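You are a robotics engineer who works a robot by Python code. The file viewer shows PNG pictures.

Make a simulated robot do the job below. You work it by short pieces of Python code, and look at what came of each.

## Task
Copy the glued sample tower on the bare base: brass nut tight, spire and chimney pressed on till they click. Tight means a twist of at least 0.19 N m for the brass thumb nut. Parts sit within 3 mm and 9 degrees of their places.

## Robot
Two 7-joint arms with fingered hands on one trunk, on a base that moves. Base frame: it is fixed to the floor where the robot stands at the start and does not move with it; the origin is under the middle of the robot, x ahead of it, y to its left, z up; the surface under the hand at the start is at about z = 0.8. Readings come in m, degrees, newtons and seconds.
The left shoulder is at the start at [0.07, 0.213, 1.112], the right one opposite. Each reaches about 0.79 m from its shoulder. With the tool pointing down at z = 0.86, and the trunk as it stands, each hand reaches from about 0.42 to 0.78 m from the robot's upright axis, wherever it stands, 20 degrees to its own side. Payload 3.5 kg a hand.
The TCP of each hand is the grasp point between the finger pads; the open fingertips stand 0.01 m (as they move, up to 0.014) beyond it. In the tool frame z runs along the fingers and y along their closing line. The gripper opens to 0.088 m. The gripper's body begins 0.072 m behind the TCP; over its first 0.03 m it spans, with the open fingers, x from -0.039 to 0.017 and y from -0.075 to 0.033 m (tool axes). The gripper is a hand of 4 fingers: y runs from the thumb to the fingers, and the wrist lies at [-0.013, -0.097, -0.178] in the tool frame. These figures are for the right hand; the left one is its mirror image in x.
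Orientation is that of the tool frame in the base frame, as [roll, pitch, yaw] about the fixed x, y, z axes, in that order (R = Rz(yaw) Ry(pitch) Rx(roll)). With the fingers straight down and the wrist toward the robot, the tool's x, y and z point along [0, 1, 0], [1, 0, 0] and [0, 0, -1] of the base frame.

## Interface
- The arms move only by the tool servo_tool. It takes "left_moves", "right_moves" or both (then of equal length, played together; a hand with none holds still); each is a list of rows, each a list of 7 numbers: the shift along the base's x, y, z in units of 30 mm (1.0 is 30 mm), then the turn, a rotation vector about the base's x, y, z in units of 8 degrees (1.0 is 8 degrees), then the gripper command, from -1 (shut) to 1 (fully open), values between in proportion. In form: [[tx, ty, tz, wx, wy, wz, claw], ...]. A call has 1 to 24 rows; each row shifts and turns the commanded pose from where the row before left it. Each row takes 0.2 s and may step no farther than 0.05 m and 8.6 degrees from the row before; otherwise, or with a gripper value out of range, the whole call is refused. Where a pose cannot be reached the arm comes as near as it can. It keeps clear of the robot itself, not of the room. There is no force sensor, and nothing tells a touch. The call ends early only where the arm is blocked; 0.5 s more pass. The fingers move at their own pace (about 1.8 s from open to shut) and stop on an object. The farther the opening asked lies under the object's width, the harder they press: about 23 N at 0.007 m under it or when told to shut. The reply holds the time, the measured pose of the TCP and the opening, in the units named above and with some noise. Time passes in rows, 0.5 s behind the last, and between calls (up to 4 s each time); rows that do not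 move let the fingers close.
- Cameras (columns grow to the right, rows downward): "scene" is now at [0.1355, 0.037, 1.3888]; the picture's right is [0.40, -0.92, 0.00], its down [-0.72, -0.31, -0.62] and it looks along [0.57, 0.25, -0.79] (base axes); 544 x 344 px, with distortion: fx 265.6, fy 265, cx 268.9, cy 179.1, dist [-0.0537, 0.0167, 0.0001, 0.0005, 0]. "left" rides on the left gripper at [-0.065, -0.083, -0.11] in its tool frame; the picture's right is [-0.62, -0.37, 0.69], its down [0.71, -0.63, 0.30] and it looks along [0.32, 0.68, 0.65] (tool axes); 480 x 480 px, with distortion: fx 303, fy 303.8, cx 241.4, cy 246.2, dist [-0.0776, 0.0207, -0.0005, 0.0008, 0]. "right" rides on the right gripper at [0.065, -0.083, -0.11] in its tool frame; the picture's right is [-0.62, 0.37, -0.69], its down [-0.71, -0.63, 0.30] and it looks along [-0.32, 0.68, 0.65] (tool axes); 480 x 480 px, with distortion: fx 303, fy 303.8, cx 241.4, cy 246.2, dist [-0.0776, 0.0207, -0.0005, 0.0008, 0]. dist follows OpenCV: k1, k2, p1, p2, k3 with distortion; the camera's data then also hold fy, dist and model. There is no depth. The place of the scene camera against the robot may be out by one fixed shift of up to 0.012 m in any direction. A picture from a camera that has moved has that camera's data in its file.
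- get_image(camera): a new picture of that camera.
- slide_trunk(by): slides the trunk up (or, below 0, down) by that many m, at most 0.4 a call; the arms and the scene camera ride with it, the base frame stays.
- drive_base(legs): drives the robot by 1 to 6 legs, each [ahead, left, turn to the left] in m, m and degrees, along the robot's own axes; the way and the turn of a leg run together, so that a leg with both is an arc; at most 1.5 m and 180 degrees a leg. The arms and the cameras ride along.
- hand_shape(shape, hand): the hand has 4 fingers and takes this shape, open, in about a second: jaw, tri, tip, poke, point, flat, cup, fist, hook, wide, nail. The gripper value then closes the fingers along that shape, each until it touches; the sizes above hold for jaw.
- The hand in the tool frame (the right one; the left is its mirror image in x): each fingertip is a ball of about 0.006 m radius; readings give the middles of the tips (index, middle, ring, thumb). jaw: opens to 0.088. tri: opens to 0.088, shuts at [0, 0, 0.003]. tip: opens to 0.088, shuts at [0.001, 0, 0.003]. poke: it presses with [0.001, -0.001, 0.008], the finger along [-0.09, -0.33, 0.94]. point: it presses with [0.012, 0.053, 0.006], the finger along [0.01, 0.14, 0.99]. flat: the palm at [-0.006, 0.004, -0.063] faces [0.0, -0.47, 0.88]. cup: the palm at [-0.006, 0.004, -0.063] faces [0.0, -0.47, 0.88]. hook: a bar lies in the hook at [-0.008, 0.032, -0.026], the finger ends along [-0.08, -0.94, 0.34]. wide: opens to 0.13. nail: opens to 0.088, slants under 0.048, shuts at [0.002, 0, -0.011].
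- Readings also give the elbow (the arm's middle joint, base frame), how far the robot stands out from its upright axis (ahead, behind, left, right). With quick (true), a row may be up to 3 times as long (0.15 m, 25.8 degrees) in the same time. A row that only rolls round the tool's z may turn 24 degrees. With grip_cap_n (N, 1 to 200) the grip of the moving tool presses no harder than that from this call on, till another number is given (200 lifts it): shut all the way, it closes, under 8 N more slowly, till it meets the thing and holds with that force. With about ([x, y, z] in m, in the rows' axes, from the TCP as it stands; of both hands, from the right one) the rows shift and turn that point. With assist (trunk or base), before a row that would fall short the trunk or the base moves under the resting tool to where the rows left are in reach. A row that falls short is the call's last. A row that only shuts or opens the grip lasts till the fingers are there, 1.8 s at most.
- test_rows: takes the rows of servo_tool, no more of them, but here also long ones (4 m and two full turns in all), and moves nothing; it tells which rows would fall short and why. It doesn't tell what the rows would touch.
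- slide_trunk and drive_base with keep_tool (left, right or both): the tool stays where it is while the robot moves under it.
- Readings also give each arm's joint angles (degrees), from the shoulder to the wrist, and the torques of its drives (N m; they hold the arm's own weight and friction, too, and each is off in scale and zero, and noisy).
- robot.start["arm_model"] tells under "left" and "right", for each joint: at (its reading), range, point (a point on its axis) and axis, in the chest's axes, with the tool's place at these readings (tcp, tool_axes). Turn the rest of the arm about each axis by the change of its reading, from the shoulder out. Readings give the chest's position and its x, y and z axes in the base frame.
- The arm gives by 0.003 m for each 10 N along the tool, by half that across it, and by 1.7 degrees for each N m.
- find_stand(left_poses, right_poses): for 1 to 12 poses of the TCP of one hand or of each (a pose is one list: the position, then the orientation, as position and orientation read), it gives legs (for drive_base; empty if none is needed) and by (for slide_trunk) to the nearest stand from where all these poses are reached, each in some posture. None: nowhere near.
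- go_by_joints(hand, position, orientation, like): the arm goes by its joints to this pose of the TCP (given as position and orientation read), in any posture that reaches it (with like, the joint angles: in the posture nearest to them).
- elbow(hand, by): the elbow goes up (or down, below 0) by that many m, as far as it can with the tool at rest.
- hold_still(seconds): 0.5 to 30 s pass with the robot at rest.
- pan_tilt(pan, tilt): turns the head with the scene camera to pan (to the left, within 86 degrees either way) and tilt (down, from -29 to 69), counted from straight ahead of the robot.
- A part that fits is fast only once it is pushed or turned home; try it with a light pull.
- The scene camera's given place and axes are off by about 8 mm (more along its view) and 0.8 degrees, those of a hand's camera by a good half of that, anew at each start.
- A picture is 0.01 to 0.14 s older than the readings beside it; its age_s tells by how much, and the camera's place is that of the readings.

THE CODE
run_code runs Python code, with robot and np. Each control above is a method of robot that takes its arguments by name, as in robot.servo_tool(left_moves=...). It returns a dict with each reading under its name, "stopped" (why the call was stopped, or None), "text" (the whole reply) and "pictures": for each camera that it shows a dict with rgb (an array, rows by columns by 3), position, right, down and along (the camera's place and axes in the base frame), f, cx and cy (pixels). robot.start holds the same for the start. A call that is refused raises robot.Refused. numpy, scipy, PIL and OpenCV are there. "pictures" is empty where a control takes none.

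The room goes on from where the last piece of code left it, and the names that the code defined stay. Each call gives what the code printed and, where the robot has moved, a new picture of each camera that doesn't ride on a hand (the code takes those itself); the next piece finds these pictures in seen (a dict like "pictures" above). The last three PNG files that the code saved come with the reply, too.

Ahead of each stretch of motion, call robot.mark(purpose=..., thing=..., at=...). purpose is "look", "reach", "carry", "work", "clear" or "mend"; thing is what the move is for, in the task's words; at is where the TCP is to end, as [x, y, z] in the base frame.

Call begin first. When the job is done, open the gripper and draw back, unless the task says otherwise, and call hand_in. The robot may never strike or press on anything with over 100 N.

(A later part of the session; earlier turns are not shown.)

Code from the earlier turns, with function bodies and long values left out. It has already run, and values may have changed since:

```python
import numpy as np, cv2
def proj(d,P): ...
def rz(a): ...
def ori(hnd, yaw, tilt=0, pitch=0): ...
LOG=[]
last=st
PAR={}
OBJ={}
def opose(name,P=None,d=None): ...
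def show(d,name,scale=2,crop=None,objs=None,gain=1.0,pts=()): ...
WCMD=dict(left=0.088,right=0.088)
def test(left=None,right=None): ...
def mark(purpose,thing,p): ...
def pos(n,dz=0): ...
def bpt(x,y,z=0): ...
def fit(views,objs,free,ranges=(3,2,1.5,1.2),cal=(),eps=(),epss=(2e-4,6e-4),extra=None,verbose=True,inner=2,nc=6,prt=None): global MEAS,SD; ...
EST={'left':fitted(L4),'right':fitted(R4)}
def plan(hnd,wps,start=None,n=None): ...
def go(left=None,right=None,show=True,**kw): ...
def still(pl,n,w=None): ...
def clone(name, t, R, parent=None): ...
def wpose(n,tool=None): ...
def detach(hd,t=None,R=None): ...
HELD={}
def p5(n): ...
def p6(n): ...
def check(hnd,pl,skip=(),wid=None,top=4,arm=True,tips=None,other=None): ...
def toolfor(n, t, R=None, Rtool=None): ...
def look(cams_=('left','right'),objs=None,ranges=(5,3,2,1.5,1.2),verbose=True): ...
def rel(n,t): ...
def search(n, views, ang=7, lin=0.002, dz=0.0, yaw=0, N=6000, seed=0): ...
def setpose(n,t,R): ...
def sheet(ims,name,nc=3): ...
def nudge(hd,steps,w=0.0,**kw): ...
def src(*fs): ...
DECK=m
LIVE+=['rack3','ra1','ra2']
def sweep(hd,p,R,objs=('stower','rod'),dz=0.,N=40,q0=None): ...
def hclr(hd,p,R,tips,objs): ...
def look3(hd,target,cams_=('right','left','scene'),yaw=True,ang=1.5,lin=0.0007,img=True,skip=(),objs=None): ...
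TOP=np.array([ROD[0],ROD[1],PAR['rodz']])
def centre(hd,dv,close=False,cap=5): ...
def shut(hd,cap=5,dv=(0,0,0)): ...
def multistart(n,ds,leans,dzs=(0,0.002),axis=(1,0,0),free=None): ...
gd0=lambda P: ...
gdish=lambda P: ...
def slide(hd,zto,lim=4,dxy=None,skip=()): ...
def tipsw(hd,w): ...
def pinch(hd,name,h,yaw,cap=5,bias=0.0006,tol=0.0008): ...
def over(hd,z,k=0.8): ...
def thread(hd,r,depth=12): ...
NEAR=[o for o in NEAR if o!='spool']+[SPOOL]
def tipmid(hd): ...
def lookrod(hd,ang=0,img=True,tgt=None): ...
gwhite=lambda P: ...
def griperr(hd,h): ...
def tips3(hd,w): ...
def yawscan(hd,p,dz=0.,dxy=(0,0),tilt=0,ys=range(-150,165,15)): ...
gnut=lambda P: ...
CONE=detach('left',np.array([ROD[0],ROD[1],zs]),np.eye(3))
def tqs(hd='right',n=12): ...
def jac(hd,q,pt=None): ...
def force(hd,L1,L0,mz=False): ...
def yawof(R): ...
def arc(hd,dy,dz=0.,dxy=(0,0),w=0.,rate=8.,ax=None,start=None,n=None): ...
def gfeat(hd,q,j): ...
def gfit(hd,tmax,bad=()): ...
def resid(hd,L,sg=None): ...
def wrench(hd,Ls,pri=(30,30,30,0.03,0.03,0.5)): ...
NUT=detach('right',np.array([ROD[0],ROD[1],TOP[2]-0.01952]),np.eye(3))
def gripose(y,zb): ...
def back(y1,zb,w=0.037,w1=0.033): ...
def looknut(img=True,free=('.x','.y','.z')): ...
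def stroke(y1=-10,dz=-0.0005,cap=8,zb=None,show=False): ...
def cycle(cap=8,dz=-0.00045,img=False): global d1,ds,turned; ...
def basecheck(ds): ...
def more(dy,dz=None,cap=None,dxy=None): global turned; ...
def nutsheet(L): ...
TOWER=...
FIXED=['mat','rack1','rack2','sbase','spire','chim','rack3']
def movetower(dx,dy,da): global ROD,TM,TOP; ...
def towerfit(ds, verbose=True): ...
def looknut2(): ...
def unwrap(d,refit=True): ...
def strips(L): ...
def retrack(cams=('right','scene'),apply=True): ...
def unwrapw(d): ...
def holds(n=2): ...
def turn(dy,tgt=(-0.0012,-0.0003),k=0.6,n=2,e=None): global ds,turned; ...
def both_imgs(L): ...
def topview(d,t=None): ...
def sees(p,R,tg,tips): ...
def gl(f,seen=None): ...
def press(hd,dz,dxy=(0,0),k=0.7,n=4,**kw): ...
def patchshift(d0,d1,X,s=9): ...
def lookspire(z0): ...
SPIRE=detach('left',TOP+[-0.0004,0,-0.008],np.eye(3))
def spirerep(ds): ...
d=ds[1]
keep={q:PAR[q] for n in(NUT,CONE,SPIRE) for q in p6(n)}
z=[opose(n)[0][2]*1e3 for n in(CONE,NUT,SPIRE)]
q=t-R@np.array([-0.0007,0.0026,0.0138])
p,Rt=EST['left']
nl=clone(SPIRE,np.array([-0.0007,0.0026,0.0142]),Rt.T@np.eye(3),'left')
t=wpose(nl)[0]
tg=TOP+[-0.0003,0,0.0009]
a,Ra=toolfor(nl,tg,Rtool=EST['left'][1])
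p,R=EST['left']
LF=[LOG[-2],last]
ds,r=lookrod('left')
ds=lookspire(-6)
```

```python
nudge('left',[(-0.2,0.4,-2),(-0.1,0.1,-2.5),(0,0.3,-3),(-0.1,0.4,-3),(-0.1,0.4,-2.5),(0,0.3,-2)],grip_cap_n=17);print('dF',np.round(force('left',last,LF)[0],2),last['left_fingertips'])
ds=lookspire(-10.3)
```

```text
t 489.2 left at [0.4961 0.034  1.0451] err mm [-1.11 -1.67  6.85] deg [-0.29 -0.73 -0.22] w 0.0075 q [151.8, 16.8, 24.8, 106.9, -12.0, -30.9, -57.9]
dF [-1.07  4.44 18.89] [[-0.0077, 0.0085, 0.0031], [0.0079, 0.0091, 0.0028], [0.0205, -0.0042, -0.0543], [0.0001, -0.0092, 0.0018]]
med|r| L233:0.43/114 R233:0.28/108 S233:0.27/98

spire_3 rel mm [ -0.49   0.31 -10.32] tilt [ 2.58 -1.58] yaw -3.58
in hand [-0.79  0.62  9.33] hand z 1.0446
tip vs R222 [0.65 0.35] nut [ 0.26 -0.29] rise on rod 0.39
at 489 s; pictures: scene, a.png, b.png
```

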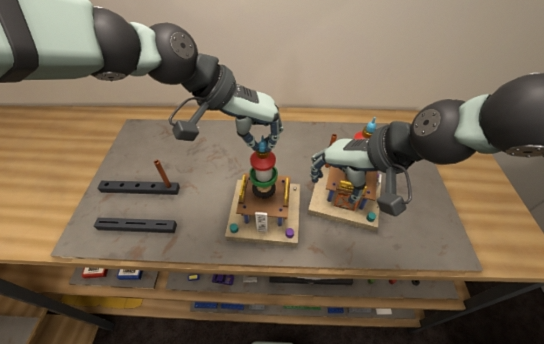

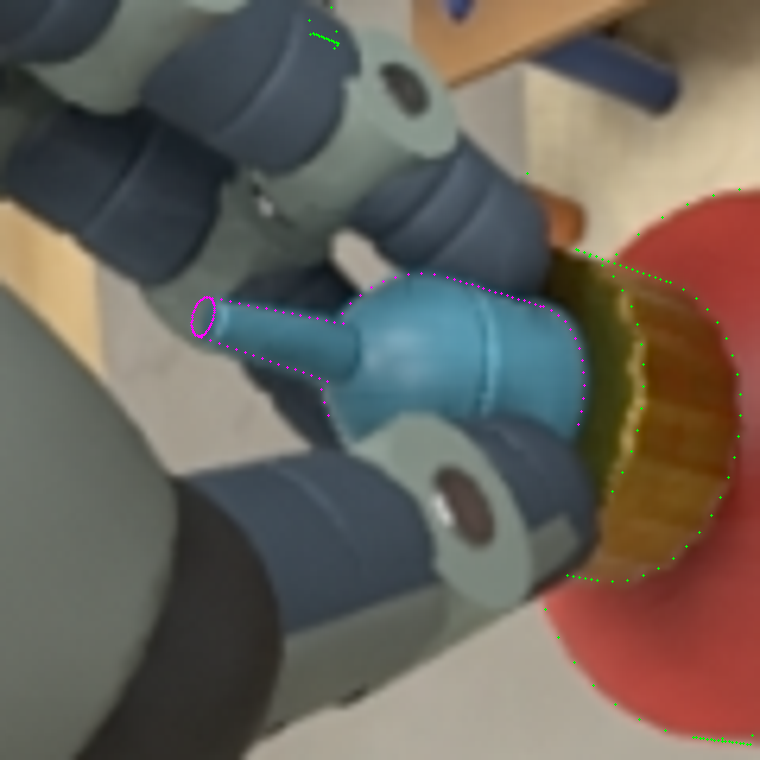

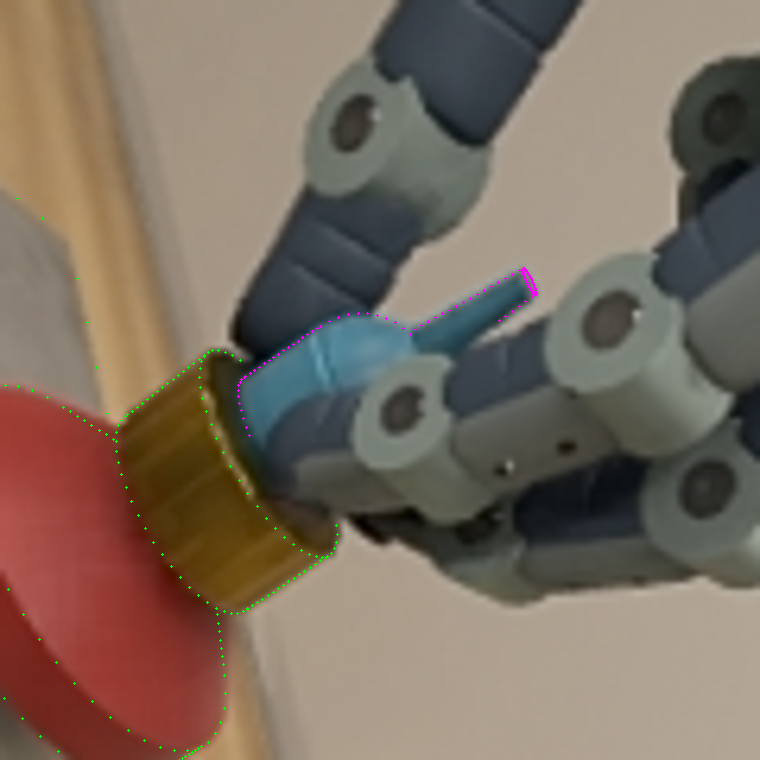

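```python
mark('work','spire',EST['left'][0]+[0,0,0.003])
nudge('left',[(0.1,-0.4,3),(0.1,-0.6,4),(0.1,-0.5,3.5),(0,-0.2,2.3)],grip_cap_n=10);print('dF',np.round(force('left',last,LF)[0],2),np.round(wrench('left',last)[0],2),last['left_fingertips'])
ds=lookspire(-10.0)
```

```text
t 490.3 left at [0.4969 0.0338 1.0467] err mm [ -0.76   1.07 -10.7 ] deg [0.51 0.52 0.18] w 0.0069 q [152.4, 16.6, 25.1, 106.6, -11.6, -32.0, -57.0]
dF [-0.28 -0.74 -1.4 ] [-0.31  0.02  0.12  0.01  0.01 -0.  ] [[-0.0079, 0.0098, 0.0035], [0.0074, 0.0094, 0.0045], [0.0205, -0.0042, -0.0543], [0.0, -0.011, 0.0018]]
med|r| L234:0.34/123 R234:0.24/115 S234:0.29/108

spire_3 rel mm [-0.69  0.11 -9.91] tilt [ 2.59 -0.95] yaw -3.58
in hand [-1.19  0.66 11.16] hand z 1.0468
tip vs R222 [ 1.02 -0.32] nut [ 0.52 -1.02] rise on rod 0.50
at 490 s; pictures: scene, a.png, b.png
```

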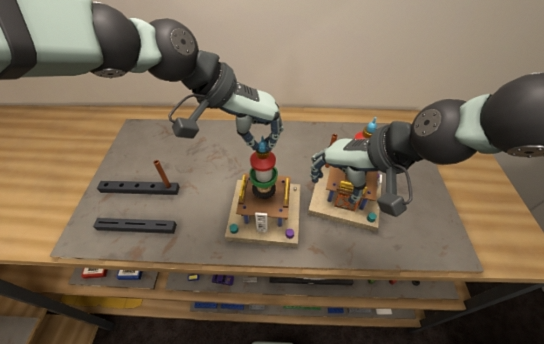

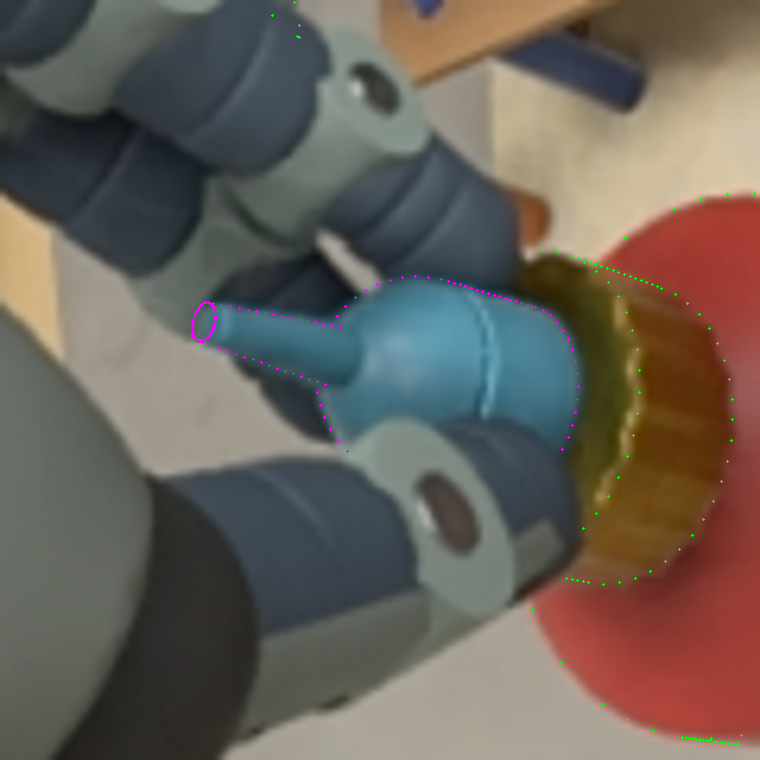

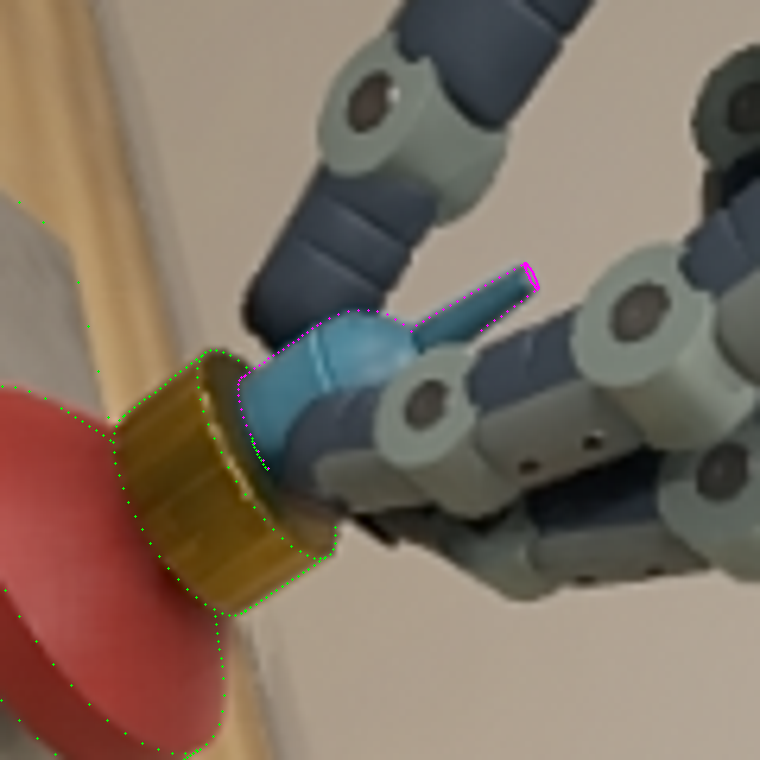

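```python
SPIRE=detach('left',TOP+[-0.0005,0,-0.0099],np.eye(3))
p,R=EST['left'];R1=ori('left',-76);c=opose(SPIRE)[0]+[0.0004,0,0.0235];q=c-R1@np.array([0,0.0014,0.003]);print((q-p)*1e3)
mark('work','spire',q-[0,0,0.004])
go(left=[(p,R,0.),(p,R,0.022),(0.6*p+0.4*q,R1,0.022),(q,R1,0.018),(q,R1,0.010),(q,R1,0.010)]);LF=[last];print(last['left_fingertips'])
def lookspire2():
    ds=look(('left','right','scene'),objs=[o for o in NEAR+['chim'] if o in LIVE],verbose=False)
    fit(ds,[SPIRE],p5(SPIRE),ranges=(2,1.5,1.2,1.2),prt=[]);spirerep(ds);return ds
ds=lookspire2();t,Rs=opose(SPIRE);p,R=EST['left'];print('thin tip in tool',np.round(R.T@(t+Rs@[0,0,0.022]-p)*1e3,2))
```

```text
[-0.3141 -0.2295 15.3822]
t 493.6 left at [0.4973 0.0341 1.0618] err mm [ 0.07 -0.08 -0.42] deg [-0.01 -0.19 -0.1 ] w 0.0088 q [153.1, 14.9, 26.2, 102.9, -10.4, -38.0, -54.2]
[[-0.0068, 0.0107, 0.003], [0.0066, 0.0109, 0.0043], [0.0211, -0.0062, -0.0465], [-0.0007, -0.0113, 0.0028]]
med|r| L235:0.21/62 R235:0.24/112 S235:0.35/144

spire rel [-0.6  -0.19 -9.99] tilt [1.52 0.28] in tool [-1.15  1.78 25.81]
tip vs R222 [ 1.72 -0.4 ] nut [ 0.59 -1.06] rise on rod 1.13
thin tip in tool [-0.56  1.84  3.81]
at 494 s; pictures: scene, a.png
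```

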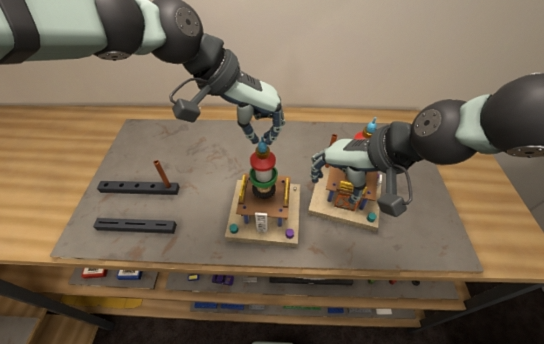

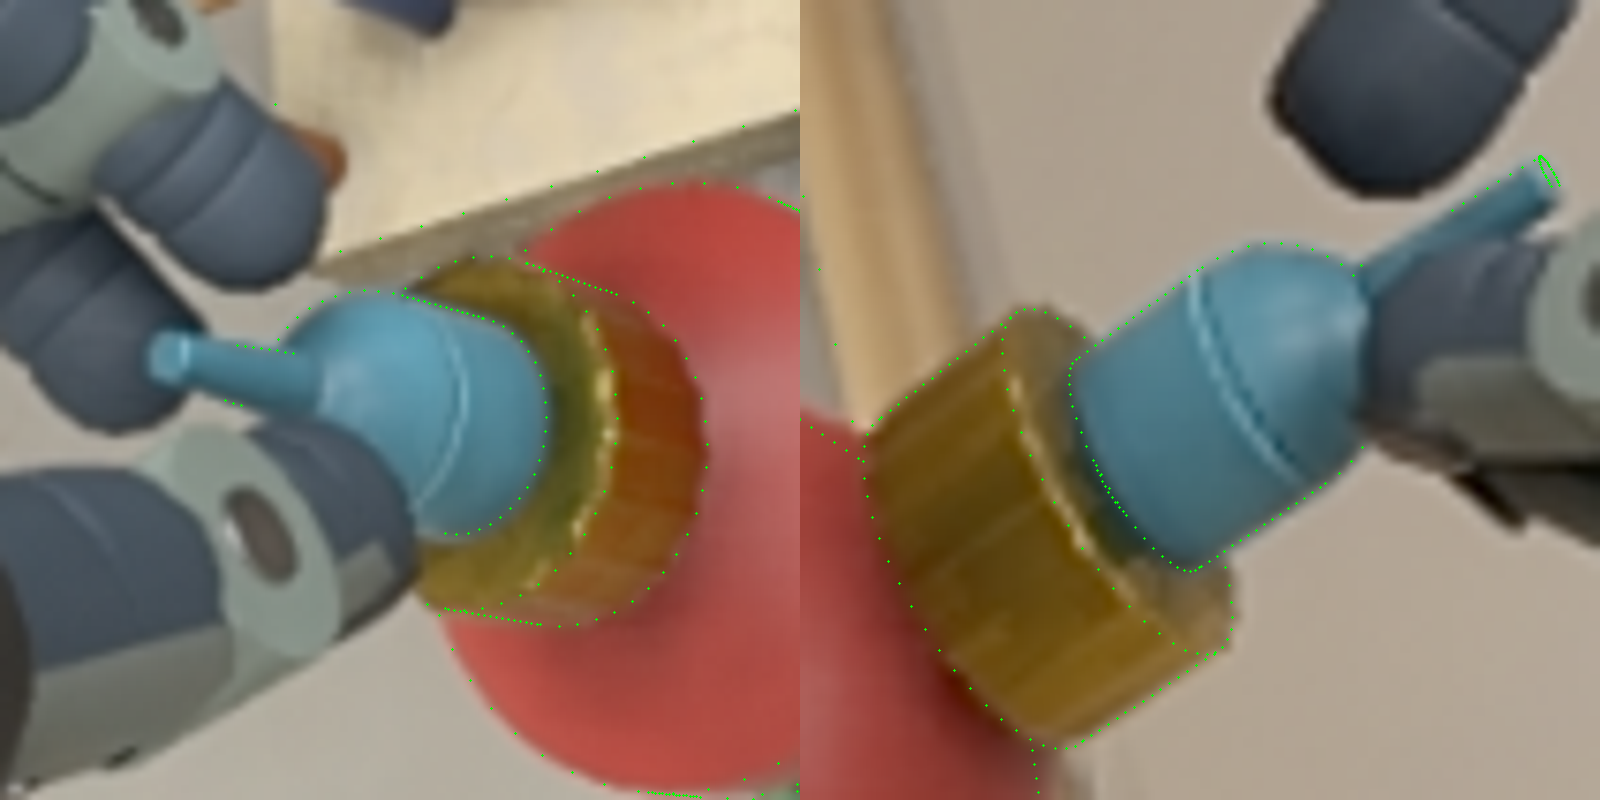

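```python
p,R=EST['left'];pl=[(p,R,0.010),(p+[-0.0003,-0.0002,0],R,0.001)];p=pl[-1][0]
for z_ in(2,5,9,13,17,20.5):
    f=max(0,z_-2)/18.5;pl.append((p+[-0.0006*f,0.0046*f,-z_*1e-3],R,0.001))
PRESS0=p.copy();go(left=pl,grip_cap_n=16);PRESS1=pl[-1][0].copy();print('dF',np.round(force('left',last,LF)[0],2),last['left_fingertips'])
ds=lookspire2()
```

```text
t 495.6 left at [0.4945 0.0398 1.0536] err mm [-2.4   0.77 12.7 ] deg [-0.35 -0.74 -0.07] w 0.0 q [152.7, 15.4, 25.1, 104.3, -10.9, -36.1, -55.7]
dF [-2.45  8.51 21.55] [[-0.0062, -0.0015, 0.0002], [0.008, -0.0019, 0.0006], [0.0218, -0.0044, -0.0511], [0.001, -0.002, 0.0015]]
med|r| L236:0.14/32 R236:0.19/77 S236:0.24/44

spire rel [ -0.68  -0.41 -10.47] tilt [3.55 3.79] in tool [-0.31  8.04 18.02]
tip vs R222 [-7.11 -0.39] nut [-0.15  0.95] rise on rod -6.96
at 496 s; pictures: scene, a.png
```

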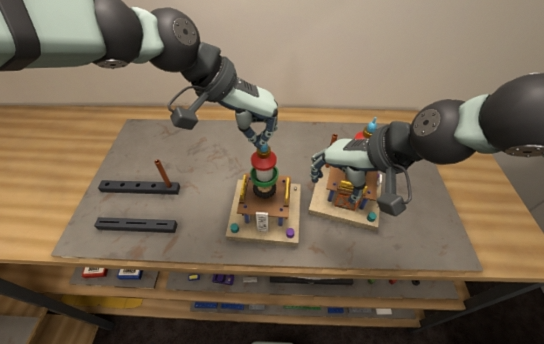

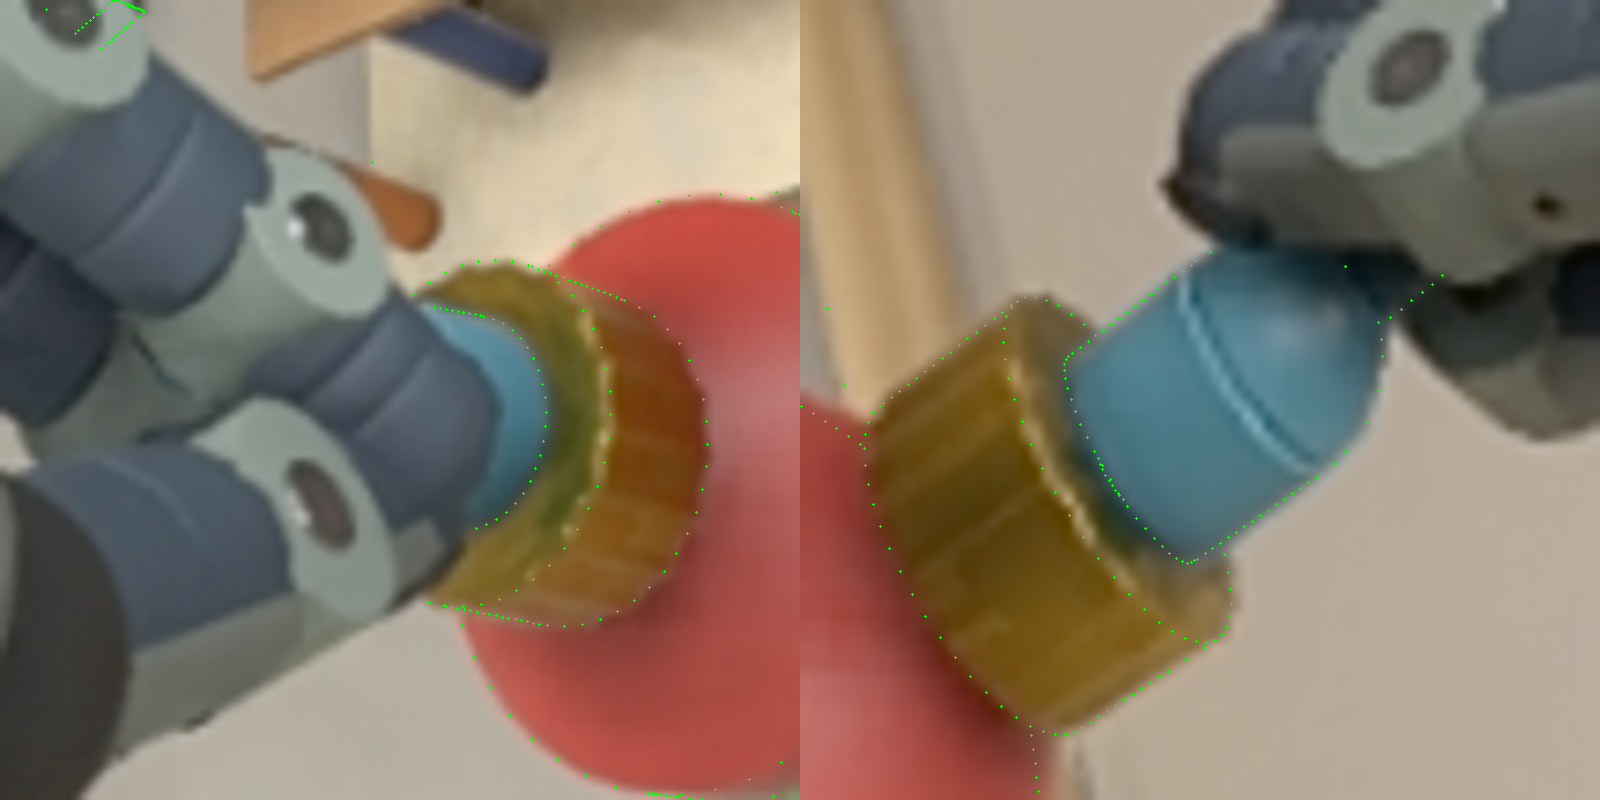

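```python
EST['left']=(PRESS1,ori('left',-76));p,R=EST['left'];w=WCMD['left']
pl=[(p,R,w)]+[(p+np.array([0,y_,z_])*1e-3,R,w) for y_,z_ in((0,4),(0.5,8.5),(1.5,13),(3.5,17),(7,22),(11,29),(15,38))]
mark('clear','spire',pl[-1][0]);go(left=pl);print('dF',np.round(force('left',last,LF)[0],2),last['left_fingertips'])
setpose(SPIRE,TOP+[-0.0005,0,-0.0099],np.eye(3));ds=lookspire2()
```

```text
t 497.5 left at [0.4975 0.0509 1.0819] err mm [ 0.65 -3.14  3.  ] deg [-0.05 -0.17 -0.21] w 0.0 q [155.7, 17.0, 24.7, 102.2, -10.7, -41.9, -54.5]
dF [ 0.39 -0.54 -0.66] [[-0.0062, -0.0002, 0.0015], [0.0076, -0.0002, 0.0013], [0.0209, -0.0047, -0.0521], [0.0002, 0.0027, -0.0006]]
med|r| L237:0.26/110 R237:0.31/159 S237:0.28/152

spire rel [ -0.55  -0.   -10.02] tilt [ 2.33 -0.33] in tool [-4.39 19.17 44.95]
tip vs R222 [ 0.53 -0.24] nut [ 0.31 -0.87] rise on rod 0.22
at 497 s; pictures: scene, a.png
```

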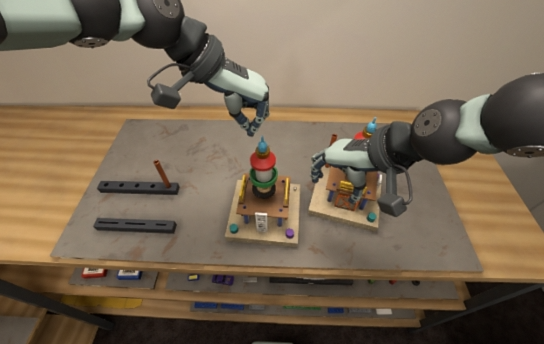

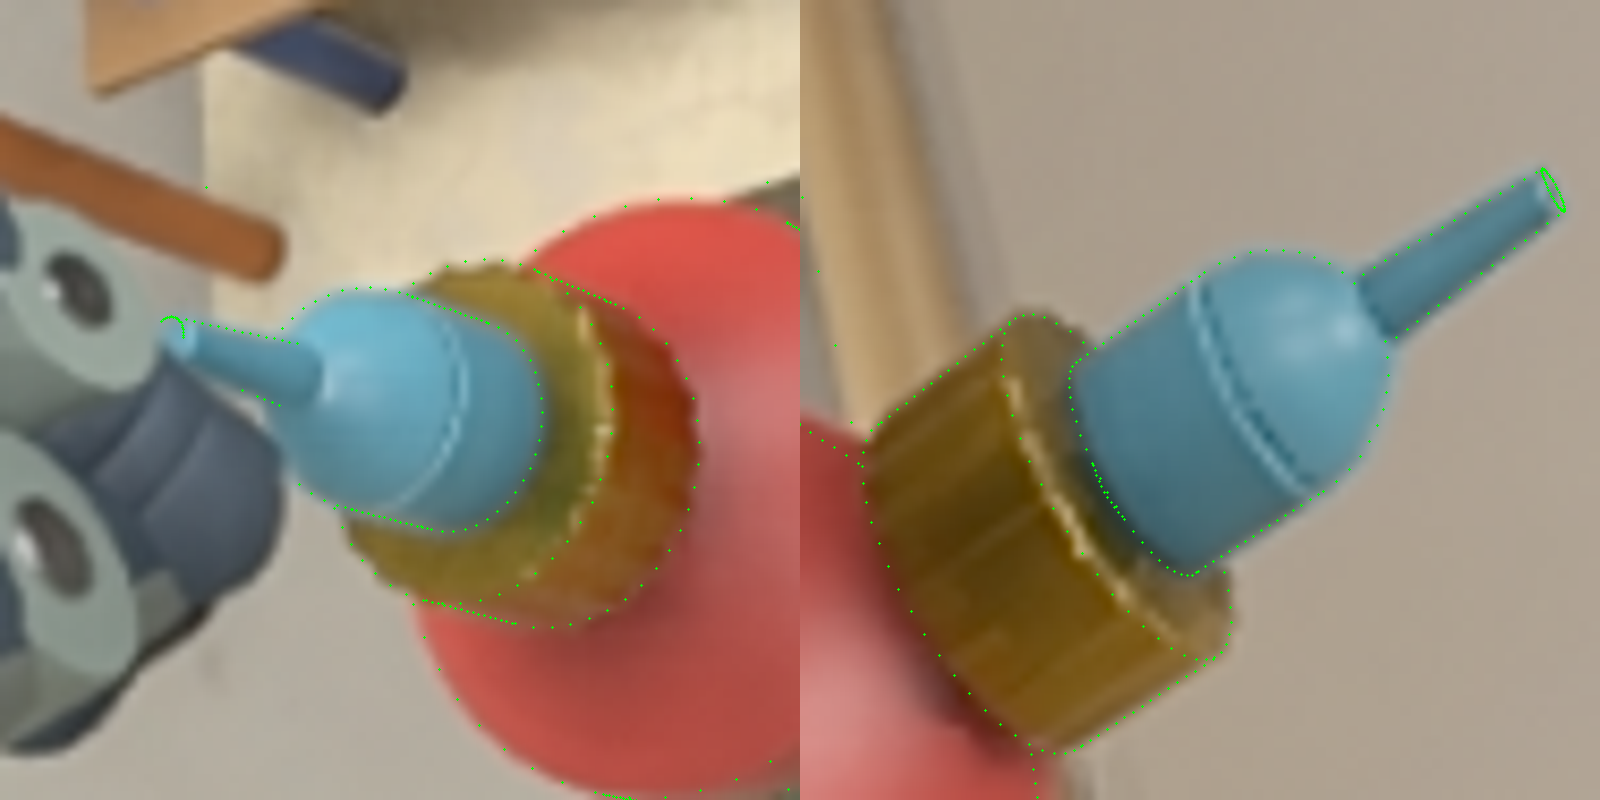

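```python
NEAR.append(SPIRE) if SPIRE not in NEAR else None
TOWER.append(SPIRE) if SPIRE not in TOWER else None
FIXED=[o for o in FIXED if o in LIVE];NEAR[:]=[o for o in NEAR if o in LIVE];print(NEAR)
fit([ds[1],ds[2]],['pin'],['pin.x','pin.y']);PIN=opose('pin')[0];print(PIN,opose('base')[1].T@(PIN-bpt(0,0))*1e3,opose('chim')[0],PAR['cL'],np.degrees([PAR['chim.rx'],PAR['chim.ry']]))
tips_=np.array([[-0.007,0.0115,0.003],[0.007,0.0115,0.003],[0.021,-0.004,-0.054],[0,-0.011,0.002]])
HC=0.0995
for yaw in(15,-90,-105,-120,-135,-150):
    R=ori('left',yaw);p=PIN+[0,0,HC+0.003]
    print('pin',yaw,hclr('left',p,R,tips_,[SPIRE,NUT,CONE,'dish_2','white_2','ra2_2',DECK,'stower']),hclr('left',p+[0,0,0.02],R,tips_,[SPIRE,NUT,CONE,'dish_2','stower'])[0],[tuple(float(x) for x in s) for s in sweep('left',p,R,(SPIRE,'stower'),N=10)][::3])
for yaw in(-60,-75,-90,-105,-120):
    R=ori('left',yaw);p=pos('chim',HC)+[0,0,0.003];print('rack',yaw,[tuple(float(x) for x in s) for s in sweep('left',p,R,(SPIRE,),N=10)][::3])
```

```text
['base', 'rod', 'deck_10', 'pin', 'teal_2', 'purple_2', 'mat', 'rack1', 'rack2', 'sbase', 'tr2_2', 'tr1_2', 'lad_2', 'ra1_4', 'ra2_2', 'gear_4', 'spool_2', 'dish_2', 'white_2', 'cone_4', 'nut_2', 'spire_4']
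med|r| R237:0.12/106 S237:0.22/106
pin.x=555.22(0.23)  pin.y=-39.04(0.17)
[ 0.5552 -0.039   0.8358] [ 62.2463 -68.0539   0.    ] [0.5573 0.2827 0.8157] 0.10954537841519742 [-0.0807 -0.2626]
pin 15 [(25, 'cone_4'), (29, 'ra2_2'), (30, 'nut_2')] (33, 'nut_2') [(1.251, 0.14, 11.0, 53.0), (1.295, 0.09, 2.0, 53.0)]
pin -90 [(-3, 'spire_4'), (5, 'nut_2'), (18, 'cone_4')] (3, 'spire_4') [(1.233, 0.24, 32.0, 36.0), (1.253, 0.22, 27.0, 36.0), (1.261, 0.2, 22.0, 36.0)]
pin -105 [(11, 'spire_4'), (14, 'nut_2'), (28, 'cone_4')] (17, 'spire_4') [(1.226, 0.17, 14.0, 55.0), (1.231, 0.21, 25.0, 51.0), (1.234, 0.2, 23.0, 52.0), (1.235, 0.19, 22.0, 53.0)]
pin -120 [(30, 'ra2_2'), (33, 'nut_2'), (34, 'spire_4')] (40, 'spire_4') [(1.174, 0.17, 16.0, 67.0), (1.2, 0.18, 19.0, 64.0), (1.205, 0.18, 20.0, 61.0), (1.209, 0.19, 21.0, 58.0)]
pin -135 [(27, 'ra2_2'), (34, 'deck_10'), (49, 'cone_4')] (53, 'cone_4') [(1.129, 0.15, 15.0, 37.0), (1.154, 0.16, 16.0, 46.0), (1.166, 0.16, 16.0, 50.0), (1.184, 0.16, 16.0, 54.0)]
pin -150 [(25, 'ra2_2'), (32, 'deck_10'), (48, 'cone_4')] (49, 'cone_4') [(1.1, 0.11, 5.0, 2.0), (1.109, 0.12, 8.0, 8.0), (1.122, 0.13, 9.0, 15.0), (1.146, 0.13, 9.0, 25.0)]
rack -60 [(1.154, 0.45, 28.0, 284.0), (1.266, 0.28, 18.0, 284.0), (1.277, 0.37, 32.0, 284.0)]
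rack -75 [(1.167, 0.43, 26.0, 293.0), (1.248, 0.31, 18.0, 293.0), (1.259, 0.37, 37.0, 293.0)]
rack -90 [(1.203, 0.4, 37.0, 292.0), (1.236, 0.38, 42.0, 298.0), (1.239, 0.37, 43.0, 298.0)]
rack -105 [(1.175, 0.35, 11.0, 297.0), (1.215, 0.36, 42.0, 297.0), (1.22, 0.36, 41.0, 297.0)]
rack -120 [(1.101, 0.35, 1.0, 278.0), (1.195, 0.35, 29.0, 292.0), (1.199, 0.35, 30.0, 292.0), (1.213, 0.34, 31.0, 282.0)]
at 497 s; pictures: none, as the robot has not moved
```

```python
YC=-108;RC=ori('left',YC);gp=pos('chim',HC)-RC@np.array([0,0.001,0.003]);p0,R0=EST['left']
wl=[dict(p=p0+[0.006,0.05,0.0],w=0.012,v=0.025,r=0.02),dict(p=gp+[-0.005,-0.03,0.06],R=RC,w=0.029,v=0.04,r=0.03),dict(p=gp+[0,0,0.03],v=0.02,r=0.008),dict(p=gp+[0,0,0.014],v=0.012)]
pl=still(plan('left',wl),1);check('left',pl,top=4,tips=tips_*[1,1.9,1]);test(pl,None)
mark('reach','chimney',gp);go(left=pl)
ds=look(('left','right','scene'),objs=[o for o in NEAR+['rack3'] if o in LIVE])
fit(ds,['chim'],['chim.x','chim.y','chim.rx','chim.ry'],ranges=(5,3,2,1.5,1.2))
print('chim - tips',np.round(rz(-YC)@(pos('chim',HC)-tipmid('left'))*1e3,2),last['left_fingertips'])
im=[show(ds[0],None,2,gain=1.3),show(ds[1],None,2,gain=1.3)];sheet(im,'a.png',2)
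```

```text
left rows 13 margin 14 err 0.0000 [('spire_4', 6.0, 0, 21), ('chim', 10.0, 11, 21), ('rod', 25.9, 0, 21), ('nut_2', 37.6, 0, 21)]
left every row is in reach
left fingertips at the last pose, as now bent (base frame): [[0.4, 0.474, 0.931], [0.414, 0.476, 0.931], [0.426, 0.482, 0.985], [0.406, 0.473, 0.933]]
t 500.8 left at [0.5563 0.2835 0.9313] err mm [-1.34 -0.15 -0.85] deg [ 0.02 -0.13  0.32] w 0.0286 q [123.3, 30.3, 7.9, 66.3, -28.1, -75.5, -99.0]
L238 med 0.29 n 2111 eps [-0.9  0.  -1.9 -2.7  3.7 -0.5] sd [0.15 0.12 0.1  0.38 0.45 0.2 ]
    left fit-plan mm [-0.98  1.32  0.59] deg [ 0.28 -0.12  0.39]
R238 med 0.24 n 2249 eps [ 2.4  0.9  0.1 -0.5  0.6  0.3] sd [0.07 0.08 0.06 0.29 0.25 0.16]
    right fit-plan mm [ 0.34  0.78 -0.35] deg [-0.03  0.02  0.03]
S238 med 0.21 n 2308 eps [-0.6 -1.4 -0.1 -2.   0.3 -0.4] sd [0.23 0.31 0.21 0.53 0.4  0.27]
med|r| L238:0.29/150 R238:0.16/51 S238:0.22/85
chim.x=556.54(0.12)  chim.y=284.08(0.22)  chim.rx=1.01(0.13)  chim.ry=0.33(0.08)
chim - tips [  1.11   0.76 -15.21] [[-0.0083, 0.02, 0.0032], [0.0067, 0.0207, 0.0025], [0.0211, -0.0059, -0.0459], [-0.0004, -0.0208, 0.0019]]
at 501 s; pictures: scene, a.png
```

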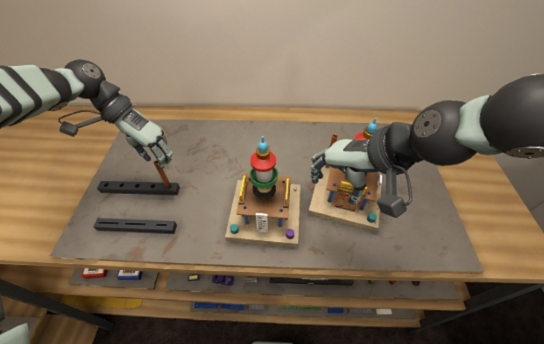

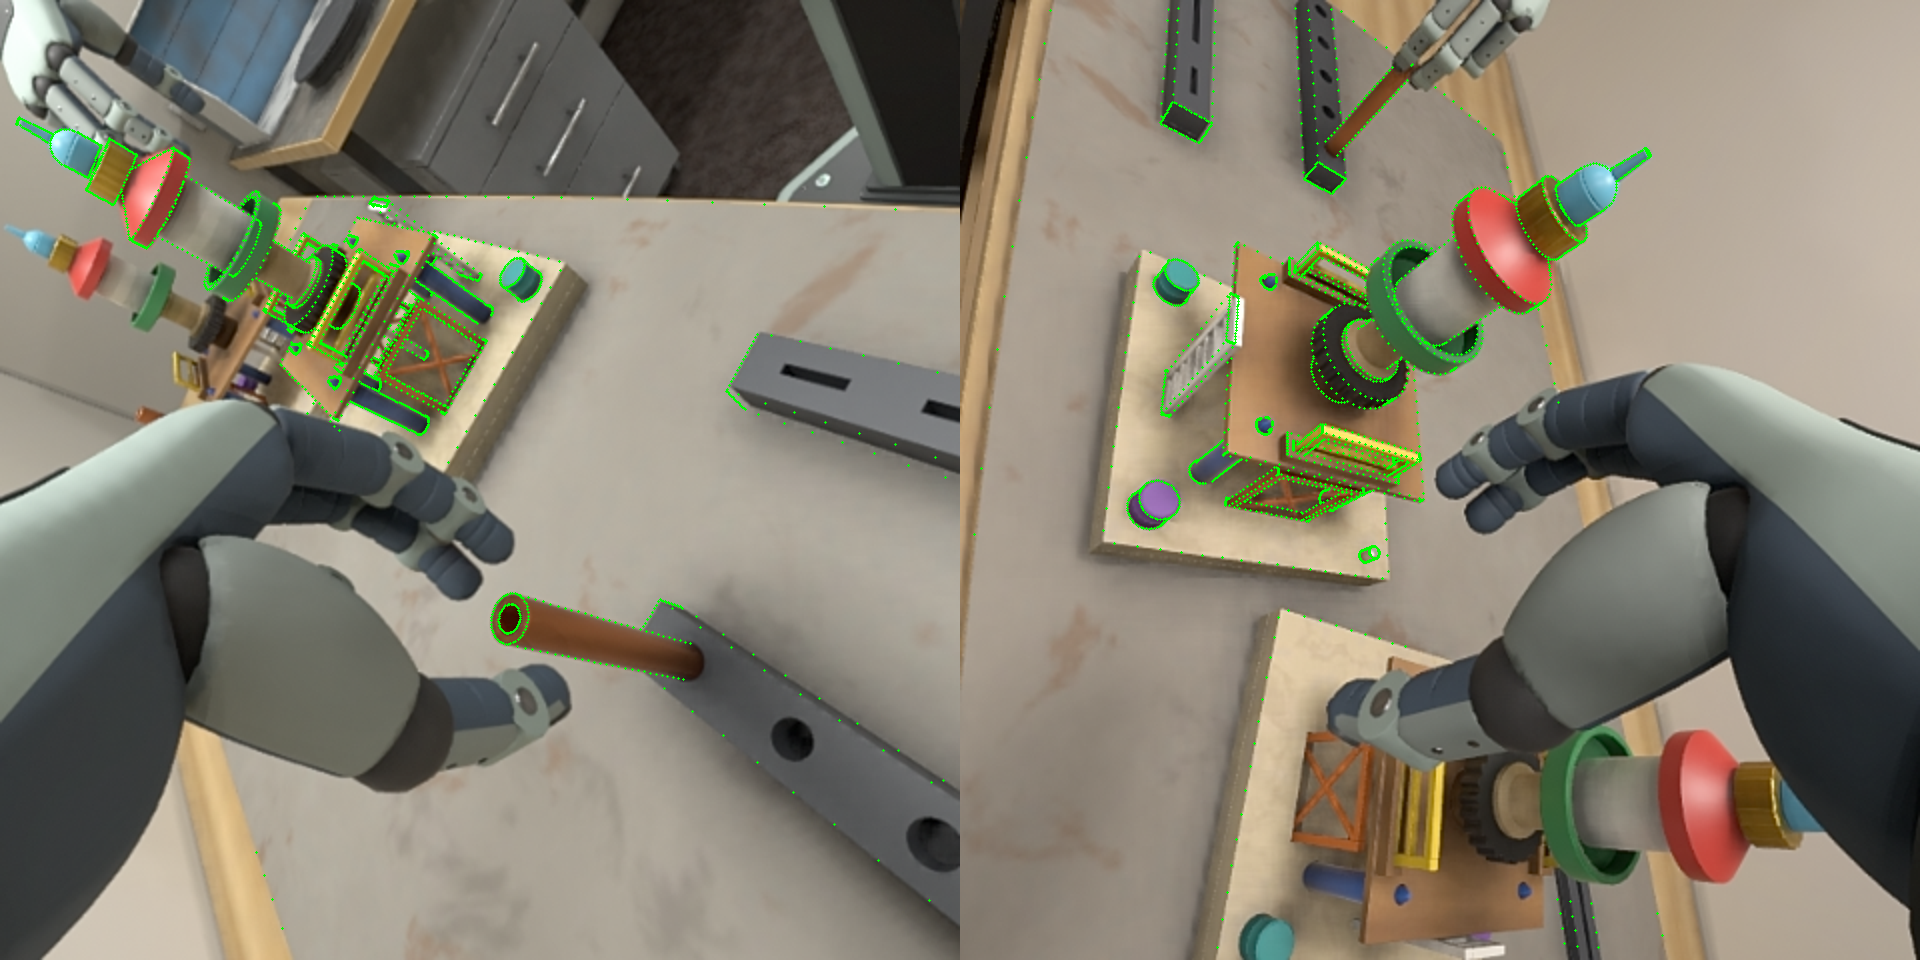

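```python
nl,d=pinch('left','chim',HC,YC,cap=6,bias=0.0015)
ds=look(('left','right','scene'),objs=[o for o in NEAR+['rack3'] if o in LIVE],verbose=False)
search(nl,ds,ang=2,lin=0.003,dz=0.0005,yaw=0,N=6000)
fit(ds,[nl],p5(nl),ranges=(2,1.5,1.2,1.2));t,R=opose(nl);print(t*1e3,np.degrees(R[:2,2]),'grip',(t+R@[0,0,HC])*1e3);print(wpose(nl)[0],np.degrees(wpose(nl)[1][:2,2]),np.round(wrench('left',last)[0],2))
show(ds[0],'a.png',3.5,(150,220,400,400),gain=1.3)
```

```text
t 501.6 left at [0.5581 0.2841 0.9167] err mm [ 0.61 -0.97 -0.86] deg [-0.22 -0.04 -0.05] w 0.0286 q [121.1, 30.1, 7.8, 65.5, -28.5, -74.3, -99.8]
L239 med 0.30 n 2342 eps [-0.5  0.2 -0.9 -1.   2.1 -0.8] sd [0.14 0.11 0.11 0.37 0.45 0.21]
    left fit-plan mm [ 0.91 -0.24 -0.28] deg [-0.1   0.01 -0.02]
med|r| L239:0.21/115
chim.x=556.55(0.04)  chim.y=284.27(0.07)
left over (along, across, up) [-0.13 -1.    0.28]
t 503.3 left at [0.5572 0.2833 0.9172] err mm [-0.49 -1.94 -0.32] deg [-0.08  0.01 -0.02] w 0.0055 q [121.4, 30.1, 7.5, 66.0, -28.6, -74.1, -99.8]
[[-0.0075, 0.0081, 0.0024], [0.0079, 0.008, 0.0028], [0.0214, -0.0062, -0.0476], [-0.0002, -0.0116, 0.0022]]
L240 med 0.31 n 2351 eps [ 0.3 -0.2 -1.7 -1.6  2.1 -0.1] sd [0.14 0.11 0.11 0.37 0.46 0.21]
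    left fit-plan mm [-0.95 -0.31  0.41] deg [0.07 0.01 0.01]
chim_1 origin in hand [  0.     1.17 102.29] axis at tips [1.09 2.2 ] lean [0.63 0.59]
med|r| L240:0.42/120
chim_1.x=0.55(0.05)  chim_1.y=0.81(0.08)
part - tips [ 1.53  0.31 -0.39]
med|r| L241:0.18/126 R241:0.15/41 S241:0.19/74
chim_1.x=0.34(0.14)  chim_1.y=-1.01(0.29)  chim_1.z=1.61(0.28)  chim_1.rx=-1.12(0.27)  chim_1.ry=-0.43(0.12)
[  0.8221   2.0541 100.7307] [-0.1545 -1.2986] grip [ 0.5538 -0.2011  1.2566]
[0.5571 0.2831 0.8172] [0.1542 1.0325] [-0.17  0.06  0.45  0.    0.    0.02]
at 503 s; pictures: scene, a.png
```

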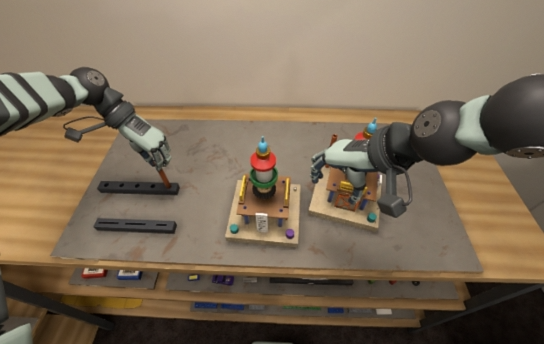

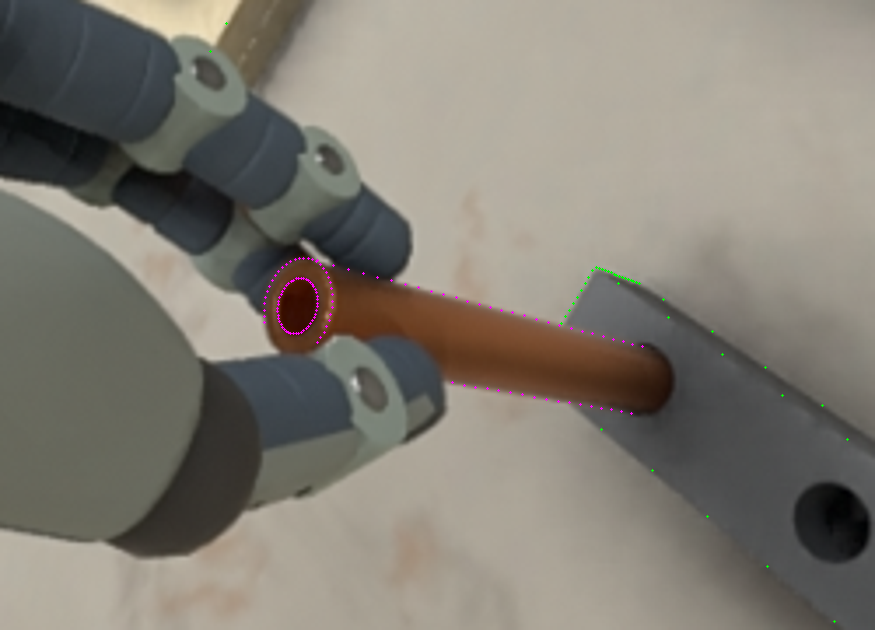

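```python
print(opose('s_chim')[0])
PTOP=PIN+[0,0,PAR['pinh'] if PAR['pinh']<0.1 else PAR['pinh']*1e-3];print(PTOP);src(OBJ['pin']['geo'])
p0,R0=EST['left']
a,Ra=toolfor(nl,PTOP+[0.001,-0.001,0.008],Rtool=ori('left',-120))
wl=[dict(p=p0+[0,0,0.016],v=0.008,r=0.004),dict(p=p0+[0.002,-0.004,0.05],v=0.018,r=0.015),dict(p=np.array([0.592,0.13,a[2]+0.018]),R=Ra,v=0.03,r=0.04),dict(p=a+[0.024,0.004,0.014],v=0.03,r=0.015),dict(p=a,v=0.01)]
pl=still(plan('left',wl),1)
LIVE.append('s_chim');check('left',pl,top=7,skip=('rack1','mat'));check('left',pl[4:],top=2);LIVE.remove('s_chim');test(pl,None)
```

```text
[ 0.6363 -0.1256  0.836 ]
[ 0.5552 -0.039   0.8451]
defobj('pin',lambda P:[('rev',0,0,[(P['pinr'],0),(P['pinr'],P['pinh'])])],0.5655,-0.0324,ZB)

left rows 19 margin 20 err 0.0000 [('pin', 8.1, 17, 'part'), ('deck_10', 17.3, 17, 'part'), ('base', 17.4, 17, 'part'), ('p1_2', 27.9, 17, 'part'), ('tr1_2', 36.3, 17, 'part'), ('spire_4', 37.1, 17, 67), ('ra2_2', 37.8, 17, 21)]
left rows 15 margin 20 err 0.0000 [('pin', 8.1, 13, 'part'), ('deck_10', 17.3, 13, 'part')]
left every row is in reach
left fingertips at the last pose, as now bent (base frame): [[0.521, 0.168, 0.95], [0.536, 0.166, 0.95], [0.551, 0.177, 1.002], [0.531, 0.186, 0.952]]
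at 503 s; pictures: scene
```

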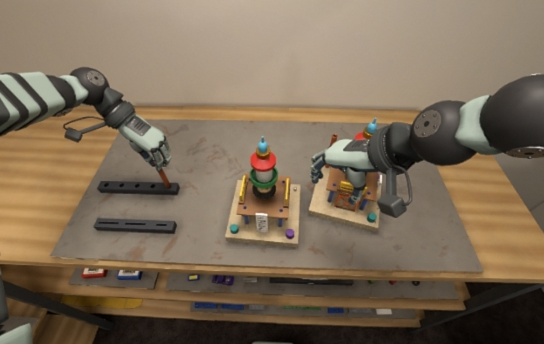

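```python
mark('carry','chimney',toolfor(nl,PIN,Rtool=Ra)[0]);go(left=pl);LF=[last];print(last['left_fingertips'])
def lookchim(ang=0,img=True):
    ds=look(('left','right','scene'),objs=[o for o in NEAR+['rack3'] if o in LIVE],verbose=False)
    if ang: search(nl,ds,ang=ang,lin=0.001,dz=0.0015,yaw=0,N=5000)
    fit(ds,[nl],p5(nl),ranges=(2,1.5,1.2,1.2),prt=[]);r=rel(nl,PTOP);t,R=opose(nl);print('grip in hand',np.round((t+R@[0,0,HC])*1e3,2),'lean',np.round(np.degrees(R[:2,2]),2),'bottom above base %.2f'%((wpose(nl)[0][2]-PIN[2])*1e3))
    if img:
        ims=[]
        for c,rad in((wpose(nl)[0]+[0,0,0.002],0.022),(wpose(nl)[0]+[0,0,0.06],0.075)):
            for d in ds:
                uv=proj(d,c[None])[0];s=int(np.clip(rad*290/np.linalg.norm(c-d['p']),14,130))
                ims.append(show(d,None,300/s,(int(uv[0])-s,int(uv[1])-s,int(uv[0])+s,int(uv[1])+s),gain=1.25).resize((600,600)))
        sheet(ims,'a.png',3)
    return ds,r
ds,r=lookchim(4)
```

```text
t 507.9 left at [ 0.5571 -0.0414  0.9533] err mm [ 1.45 -1.42 -0.61] deg [-0.43  0.25 -0.26] w 0.007 q [115.6, -2.3, 32.6, 56.7, -20.8, -69.0, -82.0]
[[-0.0089, 0.0076, 0.0028], [0.0076, 0.0074, 0.0032], [0.0209, -0.0029, -0.0547], [-0.0002, -0.0116, 0.0022]]
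med|r| L242:0.23/163 R242:0.30/58 S242:0.35/168

chim_1 rel mm [2.5  4.78 7.87] tilt [-0.49 -3.57] yaw -12.61
grip in hand [0.05 0.55 0.62] lean [1.2  2.39] bottom above base 17.25
at 508 s; pictures: scene, a.png
```

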